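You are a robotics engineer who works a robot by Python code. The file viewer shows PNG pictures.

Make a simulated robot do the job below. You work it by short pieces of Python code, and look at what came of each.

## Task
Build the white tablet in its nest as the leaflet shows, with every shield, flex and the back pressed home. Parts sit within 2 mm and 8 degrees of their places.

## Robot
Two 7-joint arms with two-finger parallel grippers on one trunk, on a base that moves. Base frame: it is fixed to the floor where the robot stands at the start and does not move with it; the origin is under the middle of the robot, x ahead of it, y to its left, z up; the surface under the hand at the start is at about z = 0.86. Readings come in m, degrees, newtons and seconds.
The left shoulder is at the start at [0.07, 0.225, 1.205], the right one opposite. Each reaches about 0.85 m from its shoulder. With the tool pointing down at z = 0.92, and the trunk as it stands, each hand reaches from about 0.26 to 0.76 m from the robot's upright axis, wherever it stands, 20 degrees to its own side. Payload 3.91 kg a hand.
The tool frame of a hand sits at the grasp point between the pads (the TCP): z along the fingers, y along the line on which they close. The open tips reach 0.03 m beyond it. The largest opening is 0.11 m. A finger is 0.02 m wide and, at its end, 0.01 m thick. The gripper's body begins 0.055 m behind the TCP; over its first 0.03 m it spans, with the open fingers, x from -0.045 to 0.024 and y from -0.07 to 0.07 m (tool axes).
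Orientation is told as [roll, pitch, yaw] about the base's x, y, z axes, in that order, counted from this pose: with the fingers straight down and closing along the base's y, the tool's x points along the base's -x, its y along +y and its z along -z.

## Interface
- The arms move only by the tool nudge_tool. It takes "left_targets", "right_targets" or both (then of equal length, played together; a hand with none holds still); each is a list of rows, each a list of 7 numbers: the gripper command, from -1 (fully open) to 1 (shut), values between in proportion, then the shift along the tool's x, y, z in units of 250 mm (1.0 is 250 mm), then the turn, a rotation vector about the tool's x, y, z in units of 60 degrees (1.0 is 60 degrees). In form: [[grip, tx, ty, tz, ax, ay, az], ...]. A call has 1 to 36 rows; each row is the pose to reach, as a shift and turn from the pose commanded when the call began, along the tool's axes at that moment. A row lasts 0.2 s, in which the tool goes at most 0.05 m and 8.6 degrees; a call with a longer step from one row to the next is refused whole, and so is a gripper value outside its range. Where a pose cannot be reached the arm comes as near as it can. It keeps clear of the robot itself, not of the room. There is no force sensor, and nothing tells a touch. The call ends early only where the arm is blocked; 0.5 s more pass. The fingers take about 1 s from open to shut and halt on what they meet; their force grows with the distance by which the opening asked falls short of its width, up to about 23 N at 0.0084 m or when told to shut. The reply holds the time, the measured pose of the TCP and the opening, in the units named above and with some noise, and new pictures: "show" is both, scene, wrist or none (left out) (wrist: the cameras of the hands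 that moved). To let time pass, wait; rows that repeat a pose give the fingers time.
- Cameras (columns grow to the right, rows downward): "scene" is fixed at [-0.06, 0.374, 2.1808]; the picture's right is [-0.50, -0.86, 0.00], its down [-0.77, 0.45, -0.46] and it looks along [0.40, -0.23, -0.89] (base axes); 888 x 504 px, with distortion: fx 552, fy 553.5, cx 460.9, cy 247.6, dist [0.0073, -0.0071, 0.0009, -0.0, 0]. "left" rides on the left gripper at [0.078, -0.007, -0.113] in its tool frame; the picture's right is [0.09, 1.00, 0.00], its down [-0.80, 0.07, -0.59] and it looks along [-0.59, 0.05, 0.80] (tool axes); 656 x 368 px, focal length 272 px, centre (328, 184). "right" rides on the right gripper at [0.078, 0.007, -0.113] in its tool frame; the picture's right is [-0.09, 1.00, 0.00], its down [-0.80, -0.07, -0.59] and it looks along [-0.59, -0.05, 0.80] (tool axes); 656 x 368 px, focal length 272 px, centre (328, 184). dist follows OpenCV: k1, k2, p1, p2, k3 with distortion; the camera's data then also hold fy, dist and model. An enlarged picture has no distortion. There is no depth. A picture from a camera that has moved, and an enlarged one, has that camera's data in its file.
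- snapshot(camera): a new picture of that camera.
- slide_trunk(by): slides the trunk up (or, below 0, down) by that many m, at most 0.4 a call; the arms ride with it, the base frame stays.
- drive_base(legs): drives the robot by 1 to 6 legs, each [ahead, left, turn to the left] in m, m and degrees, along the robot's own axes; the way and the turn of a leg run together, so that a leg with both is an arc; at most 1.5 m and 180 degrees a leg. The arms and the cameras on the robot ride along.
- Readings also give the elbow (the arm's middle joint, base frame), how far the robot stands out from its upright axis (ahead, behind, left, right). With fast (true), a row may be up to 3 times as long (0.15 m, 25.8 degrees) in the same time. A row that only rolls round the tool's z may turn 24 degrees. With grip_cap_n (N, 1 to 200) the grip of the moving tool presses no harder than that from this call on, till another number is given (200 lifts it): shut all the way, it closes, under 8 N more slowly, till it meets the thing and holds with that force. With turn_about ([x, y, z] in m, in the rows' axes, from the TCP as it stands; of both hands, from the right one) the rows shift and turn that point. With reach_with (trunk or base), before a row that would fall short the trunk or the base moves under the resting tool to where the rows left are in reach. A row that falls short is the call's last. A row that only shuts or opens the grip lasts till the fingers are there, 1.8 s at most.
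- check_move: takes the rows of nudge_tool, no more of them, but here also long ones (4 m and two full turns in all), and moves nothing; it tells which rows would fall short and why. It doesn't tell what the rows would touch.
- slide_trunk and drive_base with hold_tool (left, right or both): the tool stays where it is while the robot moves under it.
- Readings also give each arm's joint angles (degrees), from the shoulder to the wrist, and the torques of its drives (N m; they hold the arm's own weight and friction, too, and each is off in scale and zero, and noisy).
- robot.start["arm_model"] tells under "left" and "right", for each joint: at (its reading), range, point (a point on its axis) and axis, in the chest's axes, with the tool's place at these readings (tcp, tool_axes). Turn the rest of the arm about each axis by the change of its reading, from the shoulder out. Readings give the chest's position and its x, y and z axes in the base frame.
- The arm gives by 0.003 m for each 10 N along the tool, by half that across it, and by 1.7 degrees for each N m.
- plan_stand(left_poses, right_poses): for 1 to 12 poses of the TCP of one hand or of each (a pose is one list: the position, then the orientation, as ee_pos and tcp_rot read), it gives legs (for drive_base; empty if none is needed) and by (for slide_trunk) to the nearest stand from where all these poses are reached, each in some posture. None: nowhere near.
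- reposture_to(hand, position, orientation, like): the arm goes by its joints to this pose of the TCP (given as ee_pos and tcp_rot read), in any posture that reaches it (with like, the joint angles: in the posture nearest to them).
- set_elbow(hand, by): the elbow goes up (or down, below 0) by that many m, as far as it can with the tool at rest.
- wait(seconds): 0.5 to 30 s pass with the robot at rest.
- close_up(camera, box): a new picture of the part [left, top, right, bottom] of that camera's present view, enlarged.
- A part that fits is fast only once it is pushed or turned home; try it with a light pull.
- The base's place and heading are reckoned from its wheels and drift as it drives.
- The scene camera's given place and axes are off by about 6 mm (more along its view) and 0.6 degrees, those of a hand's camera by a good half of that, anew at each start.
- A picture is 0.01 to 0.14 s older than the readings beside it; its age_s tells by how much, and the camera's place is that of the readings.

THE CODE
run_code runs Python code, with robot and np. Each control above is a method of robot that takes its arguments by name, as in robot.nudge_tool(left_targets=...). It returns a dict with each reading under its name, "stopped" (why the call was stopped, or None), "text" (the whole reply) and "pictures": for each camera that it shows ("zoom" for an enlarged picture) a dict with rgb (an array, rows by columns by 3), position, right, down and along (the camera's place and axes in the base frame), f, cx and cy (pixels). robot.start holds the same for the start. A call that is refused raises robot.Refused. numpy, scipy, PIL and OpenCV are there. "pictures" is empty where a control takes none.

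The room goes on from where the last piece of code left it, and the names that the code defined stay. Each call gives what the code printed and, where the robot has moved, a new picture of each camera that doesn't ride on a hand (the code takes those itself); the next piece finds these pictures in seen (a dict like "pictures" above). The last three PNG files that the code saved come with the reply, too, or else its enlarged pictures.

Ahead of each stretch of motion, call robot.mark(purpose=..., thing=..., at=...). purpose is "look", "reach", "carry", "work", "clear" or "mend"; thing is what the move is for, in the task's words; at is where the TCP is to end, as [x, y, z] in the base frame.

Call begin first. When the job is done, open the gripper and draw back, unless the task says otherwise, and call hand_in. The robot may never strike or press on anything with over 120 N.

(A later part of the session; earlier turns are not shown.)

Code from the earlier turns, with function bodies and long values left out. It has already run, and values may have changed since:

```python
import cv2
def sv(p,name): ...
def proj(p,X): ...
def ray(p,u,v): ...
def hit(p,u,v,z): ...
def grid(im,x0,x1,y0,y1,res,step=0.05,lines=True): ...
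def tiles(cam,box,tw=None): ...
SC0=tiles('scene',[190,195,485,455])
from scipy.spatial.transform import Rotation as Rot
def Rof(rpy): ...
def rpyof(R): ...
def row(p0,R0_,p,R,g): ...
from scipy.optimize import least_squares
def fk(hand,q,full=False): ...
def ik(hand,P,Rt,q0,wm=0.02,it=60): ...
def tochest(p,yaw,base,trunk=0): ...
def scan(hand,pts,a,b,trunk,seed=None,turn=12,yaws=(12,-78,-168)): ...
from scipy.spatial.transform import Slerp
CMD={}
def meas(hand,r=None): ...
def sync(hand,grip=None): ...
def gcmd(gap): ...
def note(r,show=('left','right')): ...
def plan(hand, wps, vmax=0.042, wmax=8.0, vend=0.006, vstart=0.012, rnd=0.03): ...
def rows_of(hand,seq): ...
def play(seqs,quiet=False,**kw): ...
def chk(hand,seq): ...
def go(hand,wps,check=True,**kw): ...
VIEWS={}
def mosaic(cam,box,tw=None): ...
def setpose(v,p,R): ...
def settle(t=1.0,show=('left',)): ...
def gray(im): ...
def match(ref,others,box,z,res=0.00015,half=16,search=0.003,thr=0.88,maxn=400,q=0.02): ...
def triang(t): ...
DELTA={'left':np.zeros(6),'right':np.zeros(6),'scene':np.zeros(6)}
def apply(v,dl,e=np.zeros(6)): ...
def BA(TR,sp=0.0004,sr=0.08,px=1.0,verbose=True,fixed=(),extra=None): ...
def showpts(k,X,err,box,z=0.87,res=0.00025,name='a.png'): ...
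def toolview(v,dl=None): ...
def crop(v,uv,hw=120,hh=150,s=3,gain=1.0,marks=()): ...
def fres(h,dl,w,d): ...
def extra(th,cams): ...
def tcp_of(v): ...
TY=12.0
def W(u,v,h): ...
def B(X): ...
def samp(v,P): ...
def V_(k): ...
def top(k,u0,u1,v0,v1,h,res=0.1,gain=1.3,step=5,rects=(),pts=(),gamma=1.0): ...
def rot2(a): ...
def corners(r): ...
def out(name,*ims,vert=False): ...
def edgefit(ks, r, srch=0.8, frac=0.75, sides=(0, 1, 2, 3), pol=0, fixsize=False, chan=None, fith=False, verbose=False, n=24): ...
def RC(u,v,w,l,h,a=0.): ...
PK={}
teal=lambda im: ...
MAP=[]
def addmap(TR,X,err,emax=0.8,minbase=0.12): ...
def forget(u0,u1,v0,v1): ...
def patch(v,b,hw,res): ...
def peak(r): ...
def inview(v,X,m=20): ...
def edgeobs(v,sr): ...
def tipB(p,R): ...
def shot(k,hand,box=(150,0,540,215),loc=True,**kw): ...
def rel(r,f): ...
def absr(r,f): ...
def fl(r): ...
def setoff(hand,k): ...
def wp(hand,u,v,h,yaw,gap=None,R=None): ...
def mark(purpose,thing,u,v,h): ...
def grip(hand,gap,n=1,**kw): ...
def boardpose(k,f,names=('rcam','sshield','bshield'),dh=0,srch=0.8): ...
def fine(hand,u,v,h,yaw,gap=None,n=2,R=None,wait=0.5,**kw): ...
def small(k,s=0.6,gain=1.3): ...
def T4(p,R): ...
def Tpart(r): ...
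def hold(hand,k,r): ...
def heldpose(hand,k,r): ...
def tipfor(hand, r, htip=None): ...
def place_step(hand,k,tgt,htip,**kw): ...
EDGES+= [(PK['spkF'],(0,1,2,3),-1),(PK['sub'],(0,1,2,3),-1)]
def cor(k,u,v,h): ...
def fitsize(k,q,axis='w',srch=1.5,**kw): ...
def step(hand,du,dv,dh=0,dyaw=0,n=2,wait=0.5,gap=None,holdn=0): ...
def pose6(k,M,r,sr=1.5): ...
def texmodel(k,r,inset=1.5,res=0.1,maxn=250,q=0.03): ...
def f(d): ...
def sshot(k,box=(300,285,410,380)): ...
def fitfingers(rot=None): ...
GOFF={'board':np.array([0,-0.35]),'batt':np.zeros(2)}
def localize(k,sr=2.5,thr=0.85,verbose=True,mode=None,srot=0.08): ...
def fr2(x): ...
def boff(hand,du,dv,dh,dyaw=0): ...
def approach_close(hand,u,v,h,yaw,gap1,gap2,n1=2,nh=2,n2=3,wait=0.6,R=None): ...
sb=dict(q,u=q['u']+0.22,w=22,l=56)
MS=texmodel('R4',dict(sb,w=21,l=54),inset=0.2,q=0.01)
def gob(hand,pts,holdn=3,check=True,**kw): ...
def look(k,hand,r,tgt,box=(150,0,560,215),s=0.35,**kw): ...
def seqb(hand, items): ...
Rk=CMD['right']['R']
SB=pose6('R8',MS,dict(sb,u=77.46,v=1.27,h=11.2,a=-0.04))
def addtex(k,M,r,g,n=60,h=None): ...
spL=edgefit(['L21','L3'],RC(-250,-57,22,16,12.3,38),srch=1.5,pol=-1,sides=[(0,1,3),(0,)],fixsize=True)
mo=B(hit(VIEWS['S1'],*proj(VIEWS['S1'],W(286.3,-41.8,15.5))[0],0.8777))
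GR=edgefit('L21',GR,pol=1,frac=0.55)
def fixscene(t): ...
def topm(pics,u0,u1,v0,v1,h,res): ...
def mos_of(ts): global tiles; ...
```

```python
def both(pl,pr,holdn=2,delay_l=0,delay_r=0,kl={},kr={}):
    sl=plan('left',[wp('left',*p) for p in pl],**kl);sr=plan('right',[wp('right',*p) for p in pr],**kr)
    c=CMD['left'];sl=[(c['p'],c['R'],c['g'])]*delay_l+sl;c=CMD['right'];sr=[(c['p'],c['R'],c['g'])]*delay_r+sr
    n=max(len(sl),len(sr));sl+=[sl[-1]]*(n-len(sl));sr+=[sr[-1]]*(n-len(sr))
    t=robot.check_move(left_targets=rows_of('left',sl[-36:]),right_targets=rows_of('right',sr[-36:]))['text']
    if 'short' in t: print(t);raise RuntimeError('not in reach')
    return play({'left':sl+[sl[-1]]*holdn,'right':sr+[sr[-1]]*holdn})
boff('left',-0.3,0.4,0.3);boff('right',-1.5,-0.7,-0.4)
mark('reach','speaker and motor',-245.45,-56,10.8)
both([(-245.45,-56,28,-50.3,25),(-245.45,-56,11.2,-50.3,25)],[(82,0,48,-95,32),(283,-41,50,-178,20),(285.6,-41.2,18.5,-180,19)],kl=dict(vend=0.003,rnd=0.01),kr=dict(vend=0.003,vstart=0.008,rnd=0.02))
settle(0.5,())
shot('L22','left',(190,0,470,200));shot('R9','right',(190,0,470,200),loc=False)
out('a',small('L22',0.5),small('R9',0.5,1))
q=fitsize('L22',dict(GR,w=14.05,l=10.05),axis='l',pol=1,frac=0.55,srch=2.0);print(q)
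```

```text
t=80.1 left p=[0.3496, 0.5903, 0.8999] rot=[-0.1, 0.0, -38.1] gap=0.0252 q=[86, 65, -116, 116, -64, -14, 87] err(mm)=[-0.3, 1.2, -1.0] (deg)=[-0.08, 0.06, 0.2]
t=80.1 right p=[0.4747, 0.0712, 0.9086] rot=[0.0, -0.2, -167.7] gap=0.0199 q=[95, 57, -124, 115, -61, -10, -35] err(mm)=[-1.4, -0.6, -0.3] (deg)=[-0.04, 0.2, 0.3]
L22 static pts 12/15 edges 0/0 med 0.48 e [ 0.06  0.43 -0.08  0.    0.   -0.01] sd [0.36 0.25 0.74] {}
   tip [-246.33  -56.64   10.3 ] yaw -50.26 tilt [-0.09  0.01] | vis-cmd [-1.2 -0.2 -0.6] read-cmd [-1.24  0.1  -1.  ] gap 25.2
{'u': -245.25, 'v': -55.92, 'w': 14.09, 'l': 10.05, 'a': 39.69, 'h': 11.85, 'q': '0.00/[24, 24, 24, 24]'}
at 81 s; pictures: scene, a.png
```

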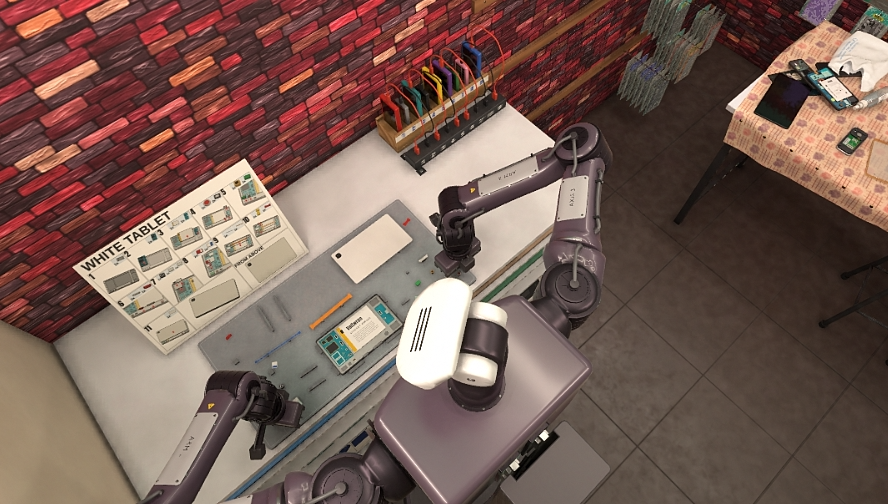

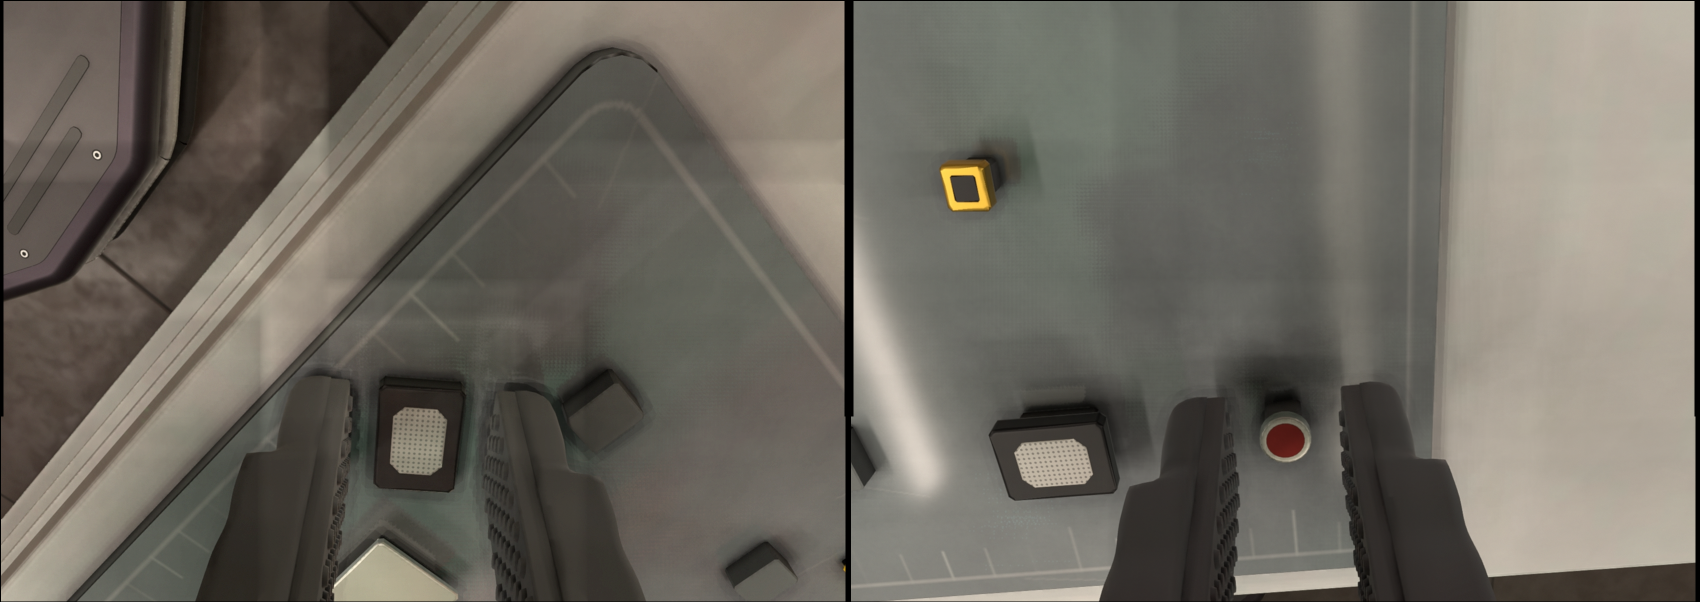

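```python
grip('left',13.3,n=2);settle(0.5,())
shot('L23','left',(230,30,430,200))
sp=fitsize('L23',dict(q,w=14.08,l=10.05),axis='l',pol=1,frac=0.55,srch=2.0);print(sp)
def circlefit(k,u,v,rad,h,srch=1.0,chan=lambda im:im.mean(-1),pol=1,arc=(0,360)):
    from scipy.ndimage import gaussian_filter1d
    x=np.array([u,v,rad])
    for sr in (srch,0.4):
        an=np.radians(np.linspace(*arc,60,endpoint=False));ds=np.arange(-sr-0.2,sr+0.2,0.02);rr=x[2]+ds
        im=chan(samp(V_(k),W(x[0]+np.cos(an)[:,None]*rr,x[1]+np.sin(an)[:,None]*rr,h)).astype(np.float32));g=-pol*gaussian_filter1d(im,3,axis=1,order=1)
        r_=rr[10+g[:,10:-10].argmax(1)];P=np.c_[x[0]+np.cos(an)*r_,x[1]+np.sin(an)*r_]
        s=least_squares(lambda y:np.hypot(*(P-y[:2]).T)-y[2],x,loss='cauchy',f_scale=0.06);x=s.x
    return fl(dict(u=x[0],v=x[1],w=2*x[2],l=2*x[2],a=0,h=h,q=round(float(np.median(np.abs(s.fun))),3)))
gR2=edgefit('R2',RC(242.3,-42.8,14.05,10.05,18.4,0),srch=2,pol=1,frac=0.55);print(gR2,edgefit('S0',gR2,srch=1.5,pol=1,frac=0.55))
g9=fitsize('R9',dict(gR2,w=14.08,l=10.05),srch=2.5,pol=1,frac=0.55);print(g9)
red=lambda im:im[...,0]-im[...,1]
c9=circlefit('R9',285.6,-42.6,3.8,17.5,srch=2,chan=red);print(c9,circlefit('S0',285.6,-42.6,3.8,17.5,srch=1.5,chan=red),tipB(*VIEWS['R9']['tcp']))
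out('a',small('L23',0.6),top('R9',272,300,-56,-28,17.5,0.05,gain=1.6),top('R1',272,300,-56,-28,17.5,0.05,gain=1.4))
```

```text
t=81.8 left p=[0.3498, 0.5907, 0.8999] rot=[-0.1, 0.1, -38.2] gap=0.0156 q=[86, 65, -116, 115, -64, -13, 87] err(mm)=[-0.1, 1.6, -1.0] (deg)=[-0.02, 0.14, 0.1]
L23 static pts 10/14 edges 0/0 med 1.07 e [-1.25 -0.83 -0.39 -0.    0.01 -0.01] sd [0.39 0.26 0.79] {}
   tip [-246.51  -57.04    9.93] yaw -50.22 tilt [-0.23  0.19] | vis-cmd [-1.36 -0.49 -0.97] read-cmd [-1.51  0.26 -1.  ] gap 15.6
{'u': -245.36, 'v': -56.08, 'w': 14.11, 'l': 10.05, 'a': 40.23, 'h': 12.12, 'q': '0.00/[24, 24, 24, 24]'}
{'u': 241.66, 'v': -42.25, 'w': 14.13, 'l': 10.1, 'a': -0.48, 'h': 18.4, 'q': '0.02/[24, 24, 24, 24]'} {'u': 241.1, 'v': -41.81, 'w': 14.04, 'l': 10.1, 'a': -0.08, 'h': 18.4, 'q': '0.02/[24, 24, 24, 24]'}
{'u': 242.15, 'v': -42.55, 'w': 14.88, 'l': 10.5, 'a': -0.64, 'h': 9.57, 'q': '0.02/[24, 1, 14, 11]'}
{'u': 286.86, 'v': -42.32, 'w': 7.21, 'l': 7.21, 'a': 0.0, 'h': 17.5, 'q': 0.017} {'u': 285.66, 'v': -42.16, 'w': 7.42, 'l': 7.42, 'a': 0.0, 'h': 17.5, 'q': 0.117} [287.21779209 -41.95181676  17.10251107]
at 82 s; pictures: scene, a.png
```

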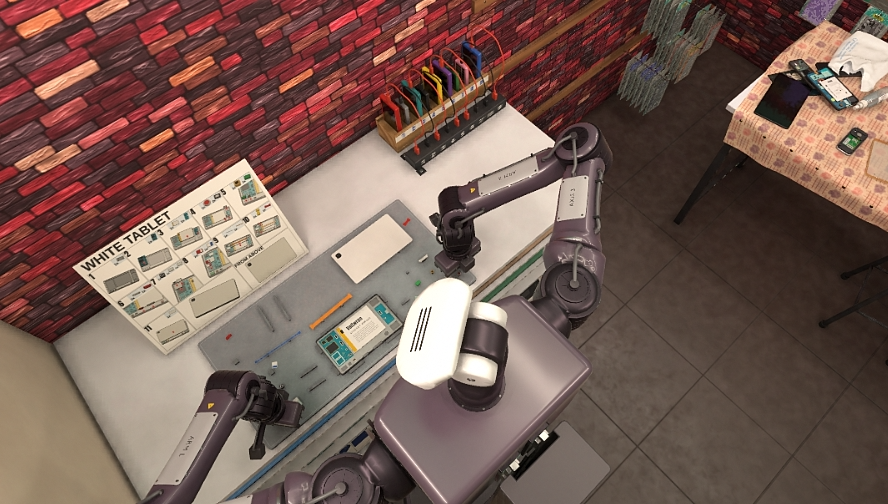

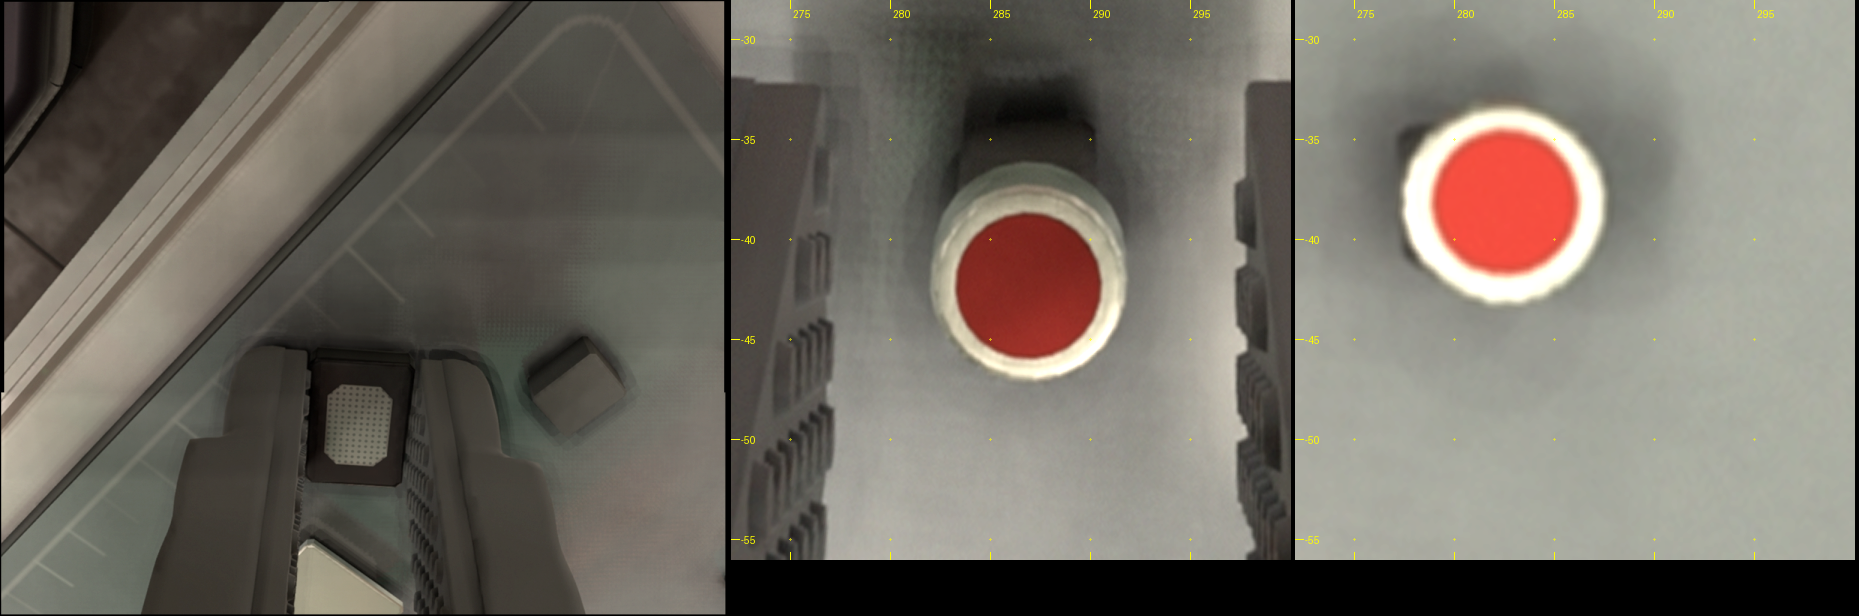

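```python
GRL=dict(GR,w=14.05,l=10.06,h=12.39)
for k in ('L21','L22','L23'):
    print(k,edgefit(k,dict(GRL,a=40),pol=1,frac=0.55,srch=0.7))
def fitscale(k,q,srch=0.7,**kw):
    w0,l0=q['w'],q['l']
    for i in range(3):
        f=edgefit(k,dict(q,w=w0,l=l0),srch=srch if i==0 else 0.4,**kw);q=dict(f)
        if i<2: q['h']=round(q['h']+(B(V_(k)['position'])[2]-q['h'])*((f['w']+f['l'])/(w0+l0)-1),2)
    return q
sp=fitscale('L23',dict(GRL,a=40.2),pol=1,frac=0.55);print(sp)
sp=dict(sp,w=22,l=16,a=sp['a']);hold('left','L23',sp)
forget(-262,-228,-72,-40)
boff('left',-0.4,0.5,0.2)
tgt=dict(PK['spkN'],h=14.6);u,v_,h,R=tipfor('left',tgt,18.2)
mark('carry','speaker',u,v_,17.4)
gob('left',[(-246,-56,40,-50.3),(u-8,v_,40,0,None,R),(u,v_,18.2,0,None,R)],rnd=0.02,vend=0.003,vstart=0.006,holdn=3)
settle(0.5,())
hp=look('L24','left',sp,tgt,s=0.5)
print(edgefit('L24',dict(hp,w=14.05,l=10.06),pol=1,frac=0.55,srch=0.6))
```

```text
L21 {'u': -245.41, 'v': -56.07, 'w': 14.05, 'l': 10.06, 'a': 39.73, 'h': 12.39, 'q': '0.01/[24, 24, 24, 24]'}
L22 {'u': -245.46, 'v': -56.13, 'w': 14.04, 'l': 10.01, 'a': 39.68, 'h': 12.39, 'q': '0.00/[24, 24, 24, 24]'}
L23 {'u': -245.46, 'v': -56.18, 'w': 14.08, 'l': 10.03, 'a': 40.24, 'h': 12.39, 'q': '0.00/[24, 24, 24, 24]'}
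{'u': -245.46, 'v': -56.18, 'w': 14.08, 'l': 10.03, 'a': 40.24, 'h': 12.39, 'q': '0.00/[24, 24, 24, 24]'}
in tool [-1.350e+00 -2.000e-02  2.754e+01]
t=86.2 left p=[0.4303, 0.2791, 0.9079] rot=[-0.3, 0.4, -78.3] gap=0.0156 q=[85, 4, -109, 93, -71, -6, 88] err(mm)=[-1.4, 1.3, -0.1] (deg)=[0.19, 0.11, 0.3]
L24 frame pts 48/49 edges 6/13 med 0.15 e [ 0.55 -0.2   0.12 -0.01 -0.03 -0.02] sd [0.1  0.11 0.18] {'batt': array([-0.06,  0.22])}
   tip [ 75.17 -41.72  18.14] yaw -90.40 tilt [-0.37  0.3 ] | vis-cmd [-1.01 -0.47  0.14] read-cmd [-1.55 -1.01 -0.2 ] gap 15.6
   part (76.54, -41.73) h 20.60  ERR du -0.66 dv -1.03 da 0.20 tilt [0.12, 0.14]
{'u': 76.52, 'v': -41.74, 'w': 14.06, 'l': 10.01, 'a': 0.07, 'h': 20.6, 'q': '0.00/[24, 24, 24, 24]', 'tilt': [0.12, 0.14]}
at 87 s; pictures: scene, a.png
```

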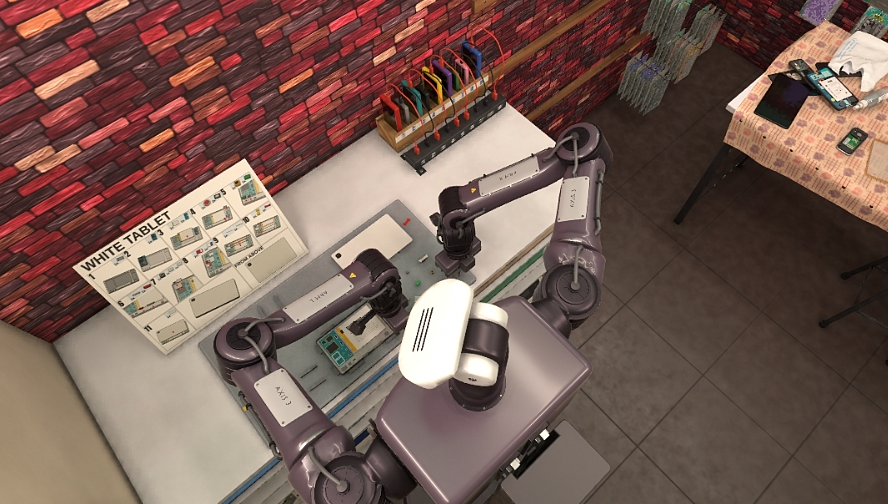

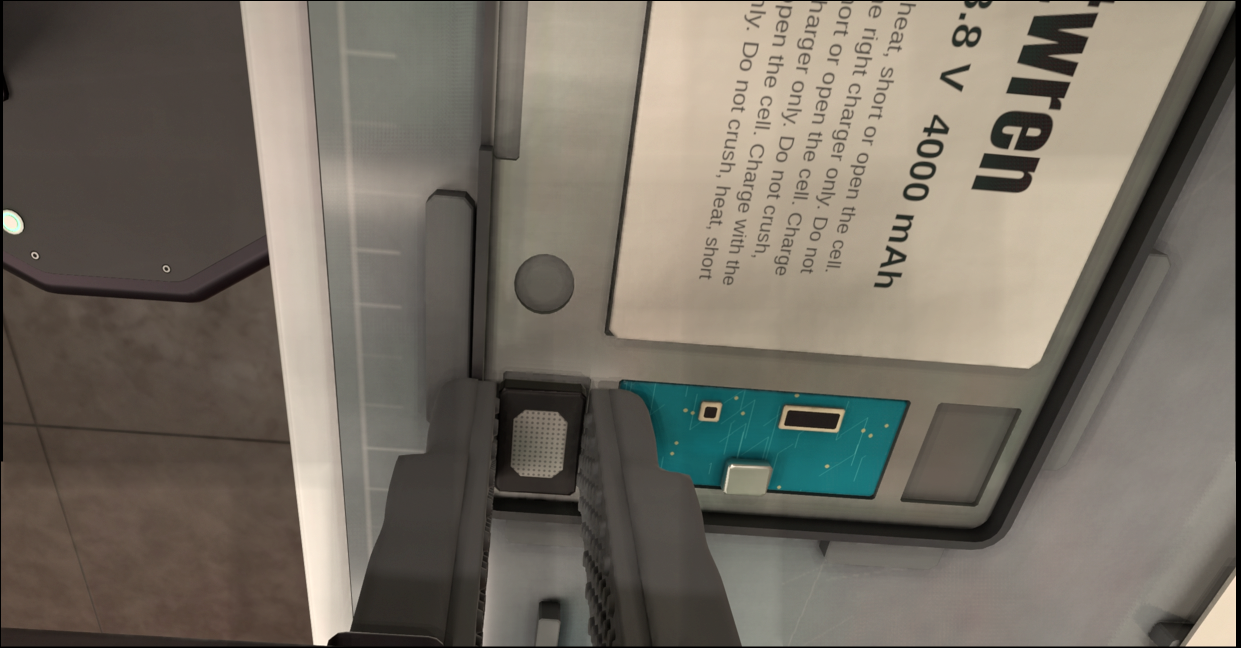

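```python
EDGES.append((PK['sub'],(0,1,2,3),-1))
MOT=circlefit('R2',49.3,-42.7,5.3,12.15,pol=-1);print(MOT,circlefit('L1',49.3,-42.7,5.3,12.15,pol=-1))
localize('L24',sr=0.8);print(circlefit('L24',49.3,-42.7,5.3,12.15,pol=-1));hp=heldpose('left','L24',sp);print(hp)
step('left',0.8*(tgt['u']-hp['u']),0.8*(tgt['v']-hp['v']),-0.5,0,n=2,holdn=1)
hp=look('L25','left',sp,tgt)
```

```text
{'u': 49.28, 'v': -42.64, 'w': 10.59, 'l': 10.59, 'a': 0.0, 'h': 12.15, 'q': 0.017} {'u': 49.33, 'v': -42.62, 'w': 10.42, 'l': 10.42, 'a': 0.0, 'h': 12.15, 'q': 0.071}
L24 frame pts 48/49 edges 29/31 med 0.19 e [ 0.64 -0.15  0.22 -0.03 -0.04  0.  ] sd [0.08 0.09 0.16] {'batt': array([-0.09,  0.34])}
   tip [ 75.15 -41.62  18.24] yaw -90.38 tilt [-0.36  0.28] | vis-cmd [-1.04 -0.37  0.24] read-cmd [-1.55 -1.01 -0.2 ] gap 15.6
{'u': 49.24, 'v': -42.72, 'w': 10.6, 'l': 10.6, 'a': 0.0, 'h': 12.15, 'q': 0.01}
{'u': 76.52, 'v': -41.63, 'w': 22.0, 'l': 16.0, 'a': 0.08, 'h': 20.7, 'q': '0.00/[24, 24, 24, 24]', 'tilt': [0.09, 0.13]}
t=87.6 left p=[0.4316, 0.2789, 0.9072] rot=[-0.4, 0.2, -78.4] gap=0.0156 q=[85, 4, -109, 93, -71, -6, 88] err(mm)=[-1.0, 1.5, -0.3] (deg)=[-0.02, 0.17, 0.2]
extra time 0.3
L25 frame pts 45/46 edges 29/34 med 0.19 e [-0.27  0.8   1.52 -0.   -0.04  0.04] sd [0.08 0.09 0.16] {'batt': array([-0.11,  0.32])}
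   tip [ 76.1  -40.53  17.47] yaw -90.43 tilt [-0.5  0.2] | vis-cmd [-0.68  0.05 -0.03] read-cmd [-1.63 -0.52 -0.3 ] gap 15.7
   part (77.46, -40.53) h 19.93  ERR du 0.26 dv 0.17 da 0.17 tilt [0.02, 0.27]
at 88 s; pictures: scene, a.png
```

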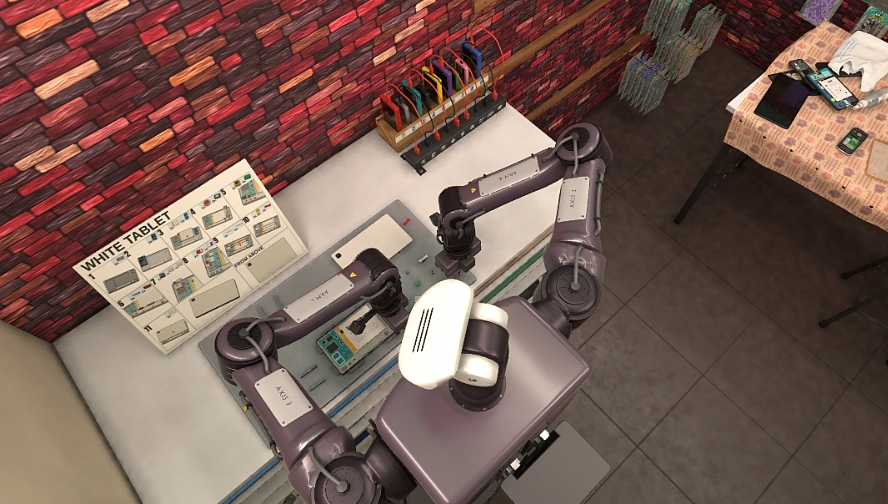

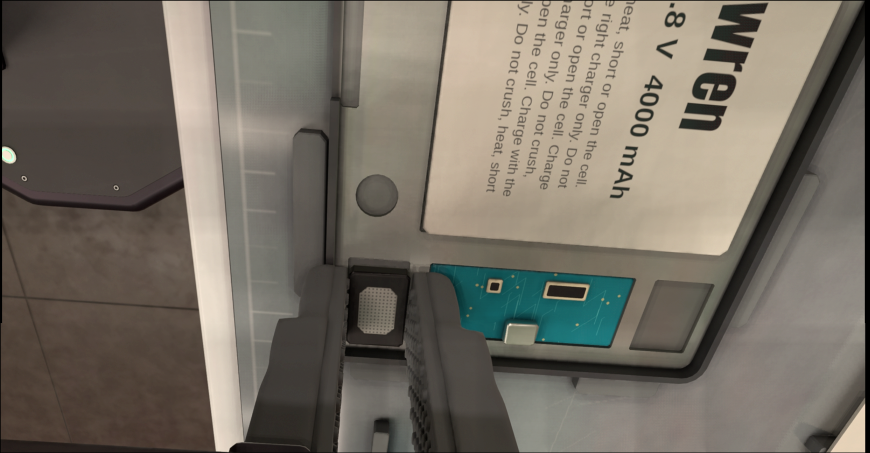

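```python
GOFF['batt']=np.array([-0.08,0.3])
grip('left',21);settle(0.5,())
shot('L26','left',(150,0,560,215))
q=fitscale('L26',dict(GRL,u=77.3,v=-40.6,a=0,h=14.7),pol=1,frac=0.55,srch=1.0);print(q)
out('a',top('L26',58,100,-58,-24,12.15,0.05,rects=[PK['spkN'],dict(q,col=(0,255,0,200))],gain=1.8))
```

```text
t=88.9 left p=[0.4332, 0.2774, 0.9085] rot=[-0.5, 0.4, -78.5] gap=0.0204 q=[85, 4, -109, 92, -71, -5, 88] err(mm)=[0.6, -0.0, 1.0] (deg)=[0.15, 0.31, 0.1]
L26 frame pts 44/46 edges 33/34 med 0.18 e [ 1.14  0.73 -0.04 -0.03  0.01  0.16] sd [0.07 0.08 0.15] {'batt': array([-0.09,  0.52])}
   tip [ 76.23 -39.09  17.42] yaw -90.30 tilt [-0.49  0.4 ] | vis-cmd [-0.45  1.48 -0.08] read-cmd [0.13 0.53 1.  ] gap 20.2
{'u': 77.33, 'v': -40.79, 'w': 14.07, 'l': 10.04, 'a': -0.34, 'h': 15.11, 'q': '0.00/[24, 24, 24, 24]'}
at 89 s; pictures: scene, a.png
```

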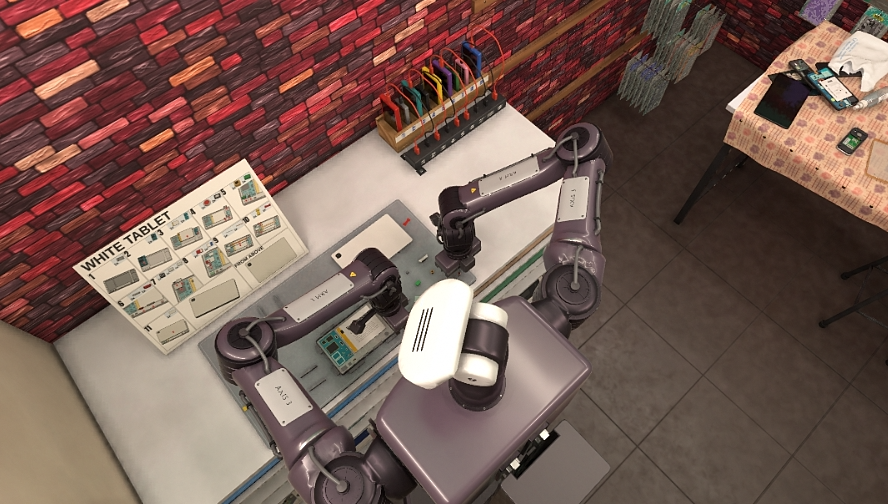

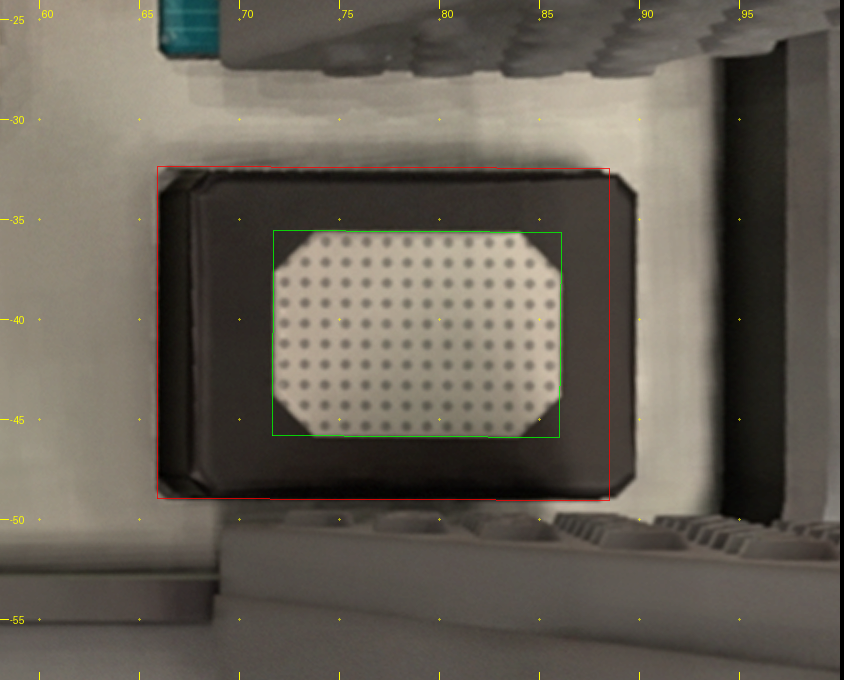

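```python
g9=edgefit('R9',dict(gR2,u=242.9,v=-42.0,w=14.05,l=10.06),srch=0.6,pol=1,frac=0.55);print(g9)
out('a',top('R9',225,300,-60,-25,18.4,0.06,rects=[g9],gain=1.6))
g9=fitscale('R9',dict(g9,w=14.05,l=10.06),pol=1,frac=0.55,srch=0.5);print(g9)
```

```text
{'u': 242.25, 'v': -42.58, 'w': 13.9, 'l': 9.95, 'a': -0.45, 'h': 18.4, 'q': '0.00/[24, 24, 24, 24]'}
{'u': 242.26, 'v': -42.3, 'w': 14.45, 'l': 10.02, 'a': -0.6, 'h': 15.84, 'q': '0.01/[24, 0, 0, 17]'}
at 89 s; pictures: a.png
```

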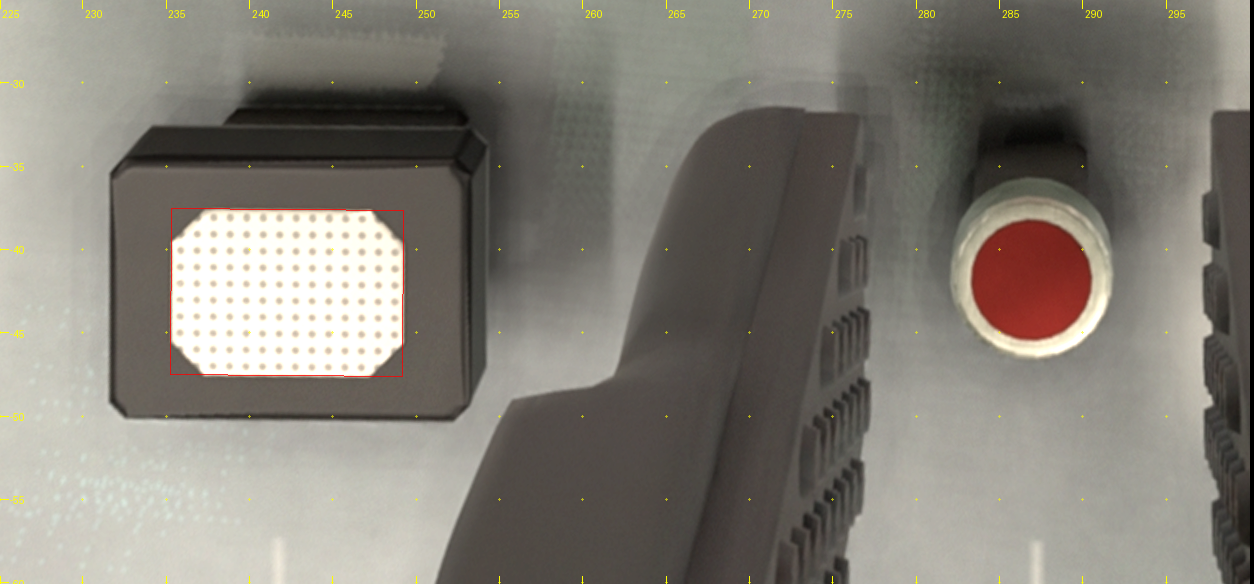

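```python
def reh(k,q,h):
    c=B(V_(k)['position']);s=(c[2]-h)/(c[2]-q['h']);return dict(q,u=round(c[0]+(q['u']-c[0])*s,2),v=round(c[1]+(q['v']-c[1])*s,2),h=round(h,2))
def fitscale(k,q,srch=0.7,axis='wl',**kw):
    w0,l0=q['w'],q['l']
    for i in range(3):
        f=edgefit(k,dict(q,w=w0,l=l0),srch=srch if i==0 else 0.4,**kw);q=dict(f)
        s=sum(f[a] for a in axis)/sum(dict(w=w0,l=l0)[a] for a in axis)
        if i<2: q=reh(k,q,q['h']+(B(V_(k)['position'])[2]-q['h'])*(1-1/s))
    return q
_loc=localize
import inspect
def shot(k,hand,box=(150,0,540,215),loc=True,**kw):
    v=mosaic(hand,list(box));v['cp']=CMD[hand]['p'].copy();v['cR']=CMD[hand]['R'].copy();VIEWS[k]=v;setpose(v,*apply(v,DELTA[hand]));v['tcp']=tcp_of(v)
    if loc:
        kw.setdefault('srot',np.array([0.07,0.07,0.25]));localize(k,**kw)
    return v
src=None
def localize(k,srot=np.array([0.07,0.07,0.25]),**kw):
    class S_:
        pass
    return _loc(k,srot=srot,**kw)
# make the rotation prior per axis
code=_loc.__code__
def localize(k,sr=2.5,thr=0.85,verbose=True,mode=None,srot=None):
    v=VIEWS[k];dl=DELTA[v['cam']];e=v.get('e',np.zeros(6)).copy();setpose(v,*apply(v,dl,e))
    if mode is None: b=tipB(*tcp_of(v));mode='frame' if abs(b[0])<115 and abs(b[1])<65 else 'static'
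    pts=[m for m in MAP if (m['g']=='static')==(mode=='static')];GN=list(GOFF)
    sig=np.r_[[0.001]*3,np.radians([0.07,0.07,0.3 if mode=='frame' else 0.08]),[0.0002]*(2*len(GN))];x=np.r_[e,np.zeros(2*len(GN))]
    for it,s in enumerate((sr,0.8)):
        res=0.12;hw=15;S=int(s/res);ob=[]
        for m in pts:
            b=m['b']+np.r_[GOFF.get(m['g'],[0,0]),0];Xw=W(*b)
            if not inview(v,Xw): continue
            d=(Xw-v['position']);d/=np.linalg.norm(d)
            rf=max([r for r in m['refs'] if r!=k],key=lambda r:(Xw-VIEWS[r]['position'])@d/np.linalg.norm(Xw-VIEWS[r]['position'])-0.1*np.linalg.norm(Xw-VIEWS[r]['position']),default=None)
            if rf is None: continue
            pk=peak(cv2.matchTemplate(gray(patch(v,b,hw+S,res)),gray(patch(VIEWS[rf],m['b'],hw,res)),cv2.TM_CCOEFF_NORMED))
            if pk is None or pk[0]<thr: continue
            ob.append(np.r_[b,proj(v,W(b[0]+(pk[1]-S)*res,b[1]-(pk[2]-S)*res,b[2]))[0],GN.index(m['g']) if m['g'] in GN else -1])
        ob=np.array(ob).reshape(-1,6);eo=edgeobs(v,s if it==0 else 0.7) if mode=='frame' and (it>0 or len(ob)<12) else np.zeros((0,7))
        def f(x):
            w=dict(v);setpose(w,*apply(v,dl,x[:6]));off=np.r_[x[6:],0,0].reshape(-1,2)[ob[:,5].astype(int)]*1000
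            r1=(proj(w,W(ob[:,0]+off[:,0],ob[:,1]+off[:,1],ob[:,2]))-ob[:,3:5]).ravel() if len(ob) else np.zeros(0)
            if len(eo):
                d=np.c_[(eo[:,0]-w['cx'])/w['f'],(eo[:,1]-w['cy'])/w['f'],np.ones(len(eo))]@w['R'].T;P=w['position']+d*((0.86+eo[:,6]/1000-w['position'][2])/d[:,2])[:,None]
                r2=((B(P)[:,:2]-eo[:,2:4])*eo[:,4:6]).sum(1)*10
            else: r2=np.zeros(0)
            return np.r_[r1,r2]
        for c in (20,8,3,1.2,0.7):
            for _ in range(3):
                r=f(x);wt=1/(1+(r/c)**2)/max(c,1.5)**2;J=np.stack([(f(x+np.eye(len(x))[i]*1e-6)-r)/1e-6 for i in range(len(x))],1)
                Hh=J.T@(J*wt[:,None])+np.diag(1/sig**2);x=x-np.linalg.solve(Hh,J.T@(wt*r)+x/sig**2)
        v['e']=e=x[:6];setpose(v,*apply(v,dl,e))
    r=np.abs(f(x));n1=2*len(ob);p,R=tcp_of(v);v['tcp']=(p,R);sd=np.sqrt(np.diag(np.linalg.inv(Hh)))[:3]*1000
    v['goff']={g:(GOFF[g]+x[6+2*i:8+2*i]*1000).round(2) for i,g in enumerate(GN) if (ob[:,5]==i).sum()>5}
    if verbose:
        print(k,mode,'pts %d/%d edges %d/%d med %.2f'%((r[:n1]<1.5).sum()//2,len(ob),(r[n1:]<1.5).sum(),len(eo),np.median(r) if len(r) else -1),'e',(e*np.r_[[1000]*3,[57.3]*3]).round(2),'sd',sd.round(2),{g:a.tolist() for g,a in v['goff'].items()})
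        print('   tip',tipB(p,R).round(2),'yaw %.2f'%((rpyof(R)[2]-TY+180)%360-180),'tilt',rpyof(R)[:2].round(2),'| vis-cmd',(B(p)-B(v['cp'])).round(2) if 'cp' in v else '','read-cmd',(B(v['tp'])-B(v['cp'])).round(2) if 'cp' in v else '','gap %.1f'%(v['gap']*1000))
    return p,R
localize('L26',sr=1)
EDGES[:]=[e for e in EDGES if e[0] is not PK['spkN']]
mark('clear','speaker',-235,195,60)
sl=plan('left',[wp('left',76,-39.5,45,-90,24),wp('left',-235,200,62,-80,24)],rnd=0.02,vstart=0.008,vend=0.008);print(chk('left',sl))
c=CMD['right'];d=W(-0.35,0,-3.0)-W(0,0,0)
sr_=[(c['p']+d*s,c['R'],c['g']+(gcmd(0.0155)-c['g'])*s) for s in (0.4,0.8,1,1,1)]+[(c['p']+d,c['R'],gcmd(g/1000)) for g in (13,10,7.3)]
play({'left':sl,'right':sr_});settle(0.8,('right',))
shot('R10','right',(190,0,470,200),loc=False);shot('L27','left',(130,0,520,215))
g=fitscale('R10',reh('R9',dict(gR2,u=242.25,v=-42.58,w=14.05,l=10.06),17.0),pol=1,frac=0.55,srch=1.0) if False else None
out('a',small('R10',0.55,1.2));out('b',small('L27',0.55))
```

```text
L26 frame pts 45/46 edges 34/34 med 0.13 e [ 1.16  0.67 -0.05 -0.02  0.    0.22] sd [0.07 0.08 0.14] {'batt': [-0.09, 0.48]}
   tip [ 76.27 -39.08  17.41] yaw -90.25 tilt [-0.48  0.41] | vis-cmd [-0.4   1.49 -0.09] read-cmd [0.13 0.53 1.  ] gap 20.2
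every row is in reach
t=93.1 left p=[0.6008, 0.6323, 0.9494] rot=[-0.1, 0.2, -68.1] gap=0.0246 q=[96, 25, -124, 54, -66, 22, 43] err(mm)=[-1.6, 0.3, -2.4] (deg)=[0.15, 0.17, -0.1]
t=93.1 right p=[0.4744, 0.074, 0.9032] rot=[0.1, 0.1, -167.7] gap=0.0093 q=[97, 57, -124, 117, -63, -9, -34] err(mm)=[-1.6, 1.9, -2.7] (deg)=[-0.08, -0.12, 0.3]
t=93.9 right p=[0.4752, 0.0732, 0.9066] rot=[0.1, 0.1, -167.7] gap=0.0092 q=[97, 57, -124, 117, -63, -9, -34] err(mm)=[-0.8, 1.1, 0.7] (deg)=[-0.08, -0.12, 0.3]
L27 static pts 0/0 edges 0/0 med -1.00 e [0. 0. 0. 0. 0. 0.] sd [1. 1. 1.] {}
   tip [-235.3   197.69   60.76] yaw -80.10 tilt [-0.18  0.23] | vis-cmd [-0.59 -1.7  -1.04] read-cmd [ 0.14 -1.02 -0.5 ] gap 24.6
at 94 s; pictures: scene, a.png, b.png
```

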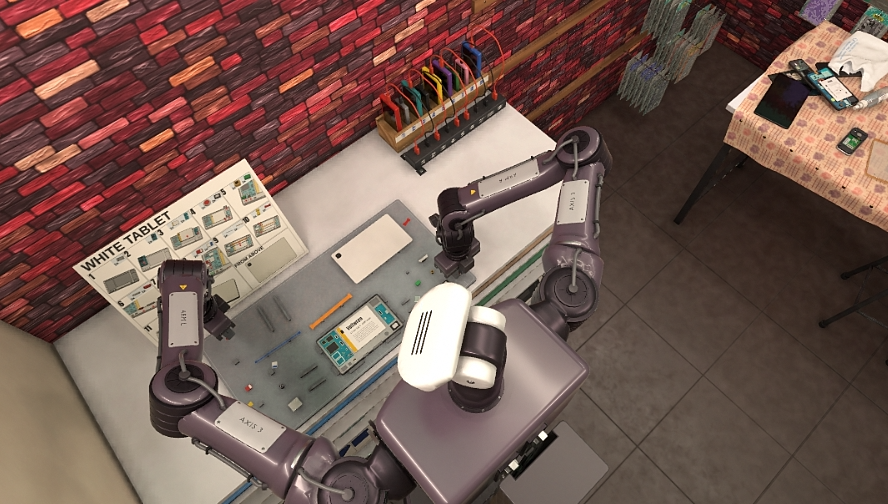

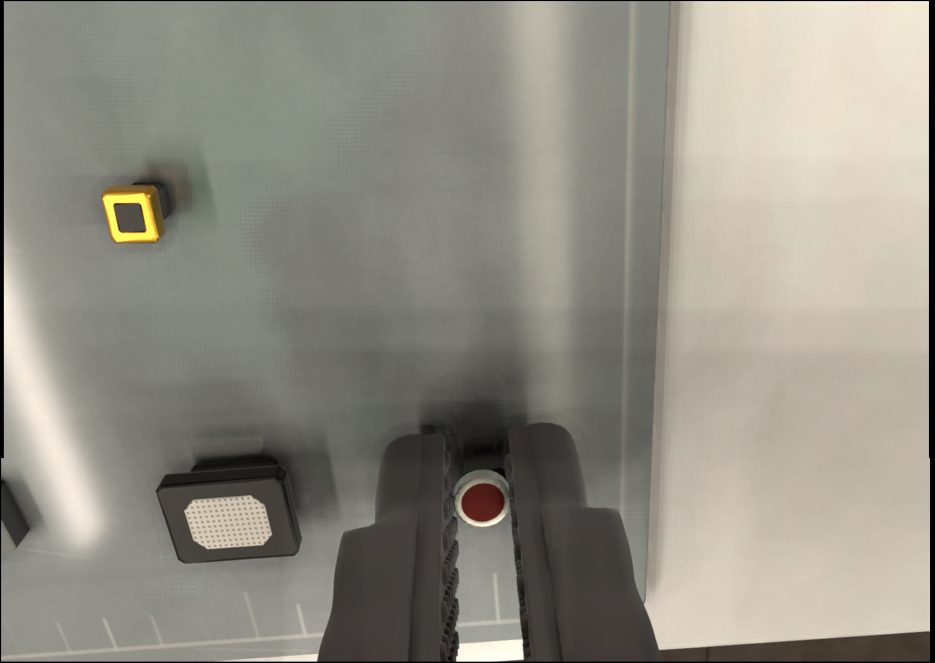

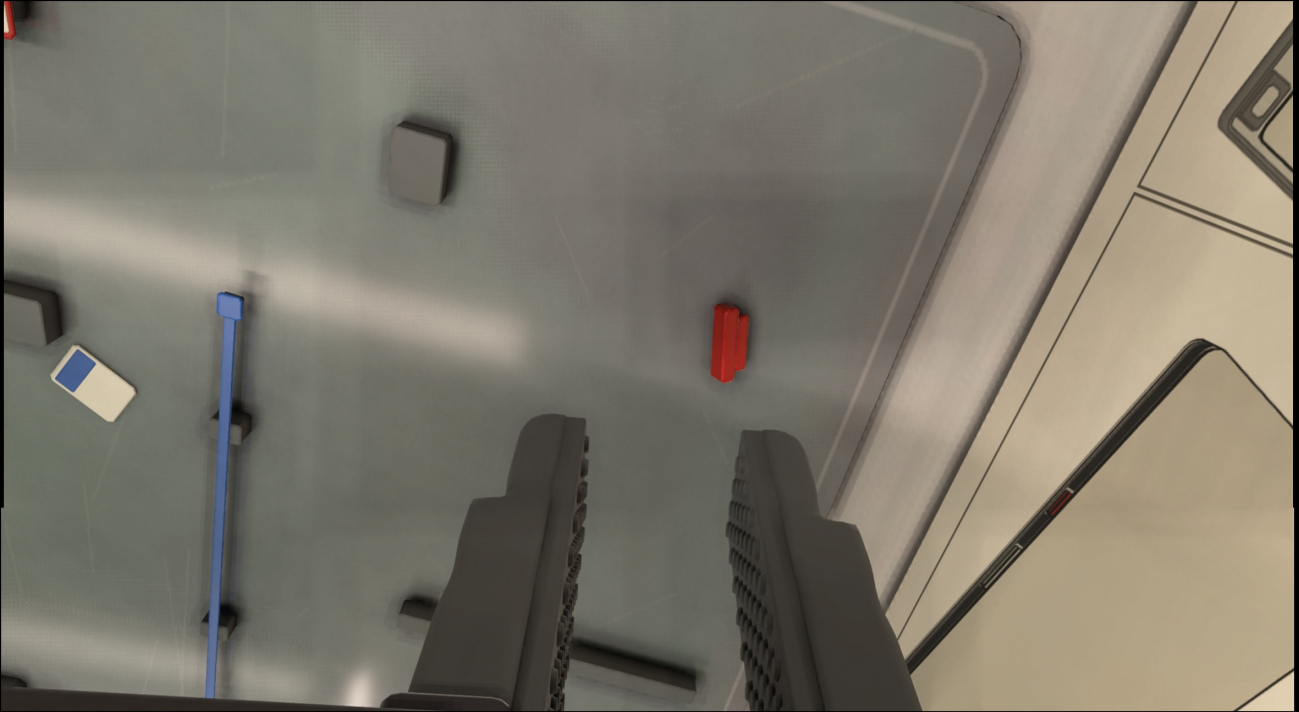

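```python
def circscale(k,q,dia,srch=1.0,**kw):
    for i in range(3):
        f=circlefit(k,q['u'],q['v'],dia/2,q['h'],srch=srch if i==0 else 0.4,**kw);q=dict(f)
        if i<2: q=reh(k,q,q['h']+(B(V_(k)['position'])[2]-q['h'])*(1-dia/f['w']))
    return q
t=tipB(*VIEWS['R10']['tcp']);print(t)
mo=circscale('R10',dict(u=t[0],v=t[1]-1.4,h=t[2]+1.5),7.31,srch=2,chan=red);print(mo)
g=edgefit('R10',RC(t[0]-44.6,t[1]-0.8,14.05,10.06,t[2]+2.9,-0.5),pol=1,frac=0.55,srch=1.3);print(g)
print(fitscale('R10',dict(g,w=14.05,l=10.06),pol=1,frac=0.55))
out('a',top('R10',t[0]-12,t[0]+12,t[1]-14,t[1]+12,mo['h'],0.03,rects=[dict(mo,w=10,l=10)],gain=1.6,step=2))
```

```text
[284.81681949 -40.2897481   15.40082783]
{'u': 284.92, 'v': -42.77, 'w': 7.31, 'l': 7.31, 'a': 0.0, 'h': 18.38, 'q': 0.048}
{'u': 240.51, 'v': -40.49, 'w': 14.07, 'l': 10.85, 'a': -0.42, 'h': 18.3, 'q': '0.01/[24, 16, 24, 16]'}
{'u': 240.17, 'v': -40.54, 'w': 14.18, 'l': 9.93, 'a': -0.45, 'h': 17.28, 'q': '0.01/[24, 14, 24, 14]'}
at 94 s; pictures: a.png
```

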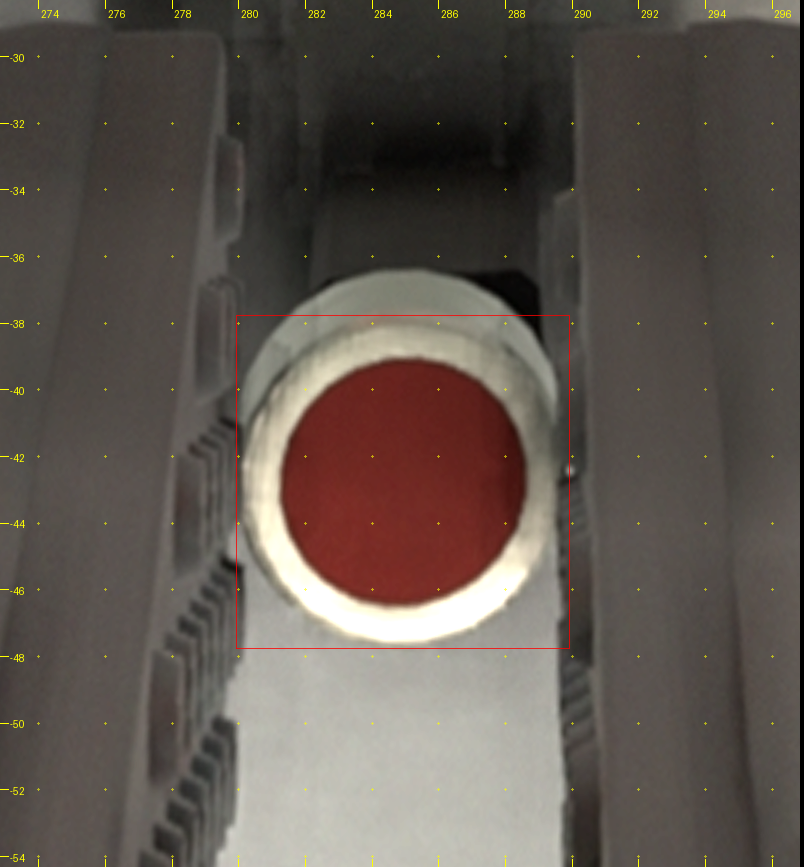

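```python
print(VIEWS['R10']['drift'])
def circpts(k,q,rad,sr=0.5,chan=red,pol=1,n=120):
    from scipy.ndimage import gaussian_filter1d
    an=np.radians(np.linspace(0,360,n,endpoint=False));rr=rad+np.arange(-sr-0.2,sr+0.2,0.01)
    im=chan(samp(V_(k),W(q['u']+np.cos(an)[:,None]*rr,q['v']+np.sin(an)[:,None]*rr,q['h'])).astype(np.float32));g=np.maximum(-pol*gaussian_filter1d(im,4,axis=1,order=1),0)
    g=np.maximum(g-0.4*g.max(1,keepdims=True),0);r_=(g*rr).sum(1)/g.sum(1)
    return np.c_[q['u']+np.cos(an)*r_,q['v']+np.sin(an)*r_]
def ell(k,q,rad,**kw):
    P=circpts(k,q,rad,**kw)
    def f(x): d=(P-x[:2])@rot2(x[4]);return (np.hypot(d[:,0]/x[2],d[:,1]/x[3])-1)*rad
    s=least_squares(lambda x:f(np.r_[x,0]),[q['u'],q['v'],rad,rad],loss='cauchy',f_scale=0.03);return (s.x*[1,1,2,2]).round(3),np.median(np.abs(s.fun)).round(3)
shot('R11','right',(280,100,389,161),loc=False)
print(tipB(*VIEWS['R11']['tcp']))
for k,q in (('R9',reh('R9',c9,15.6)),('R10',mo),('R11',mo),('R1',dict(u=282.5,v=-38.1,h=17.5))): print(k,ell(k,q,3.66))
out('a',crop(VIEWS['R11'],proj(VIEWS['R11'],W(mo['u'],mo['v'],mo['h']))[0],110,110,4,1.6),crop(VIEWS['R9'],proj(VIEWS['R9'],W(c9['u'],c9['v'],c9['h']))[0],110,110,4,1.6))
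```

```text
0.0
[284.81681949 -40.2897481   15.40082783]
R9 (array([286.834, -43.349,   7.307,   7.306]), np.float64(0.009))
R10 (array([284.929, -42.779,   7.302,   7.339]), np.float64(0.046))
R11 (array([284.924, -42.765,   7.293,   7.31 ]), np.float64(0.049))
R1 (array([282.513, -38.127,   7.26 ,   7.232]), np.float64(0.007))
at 94 s; pictures: a.png
```

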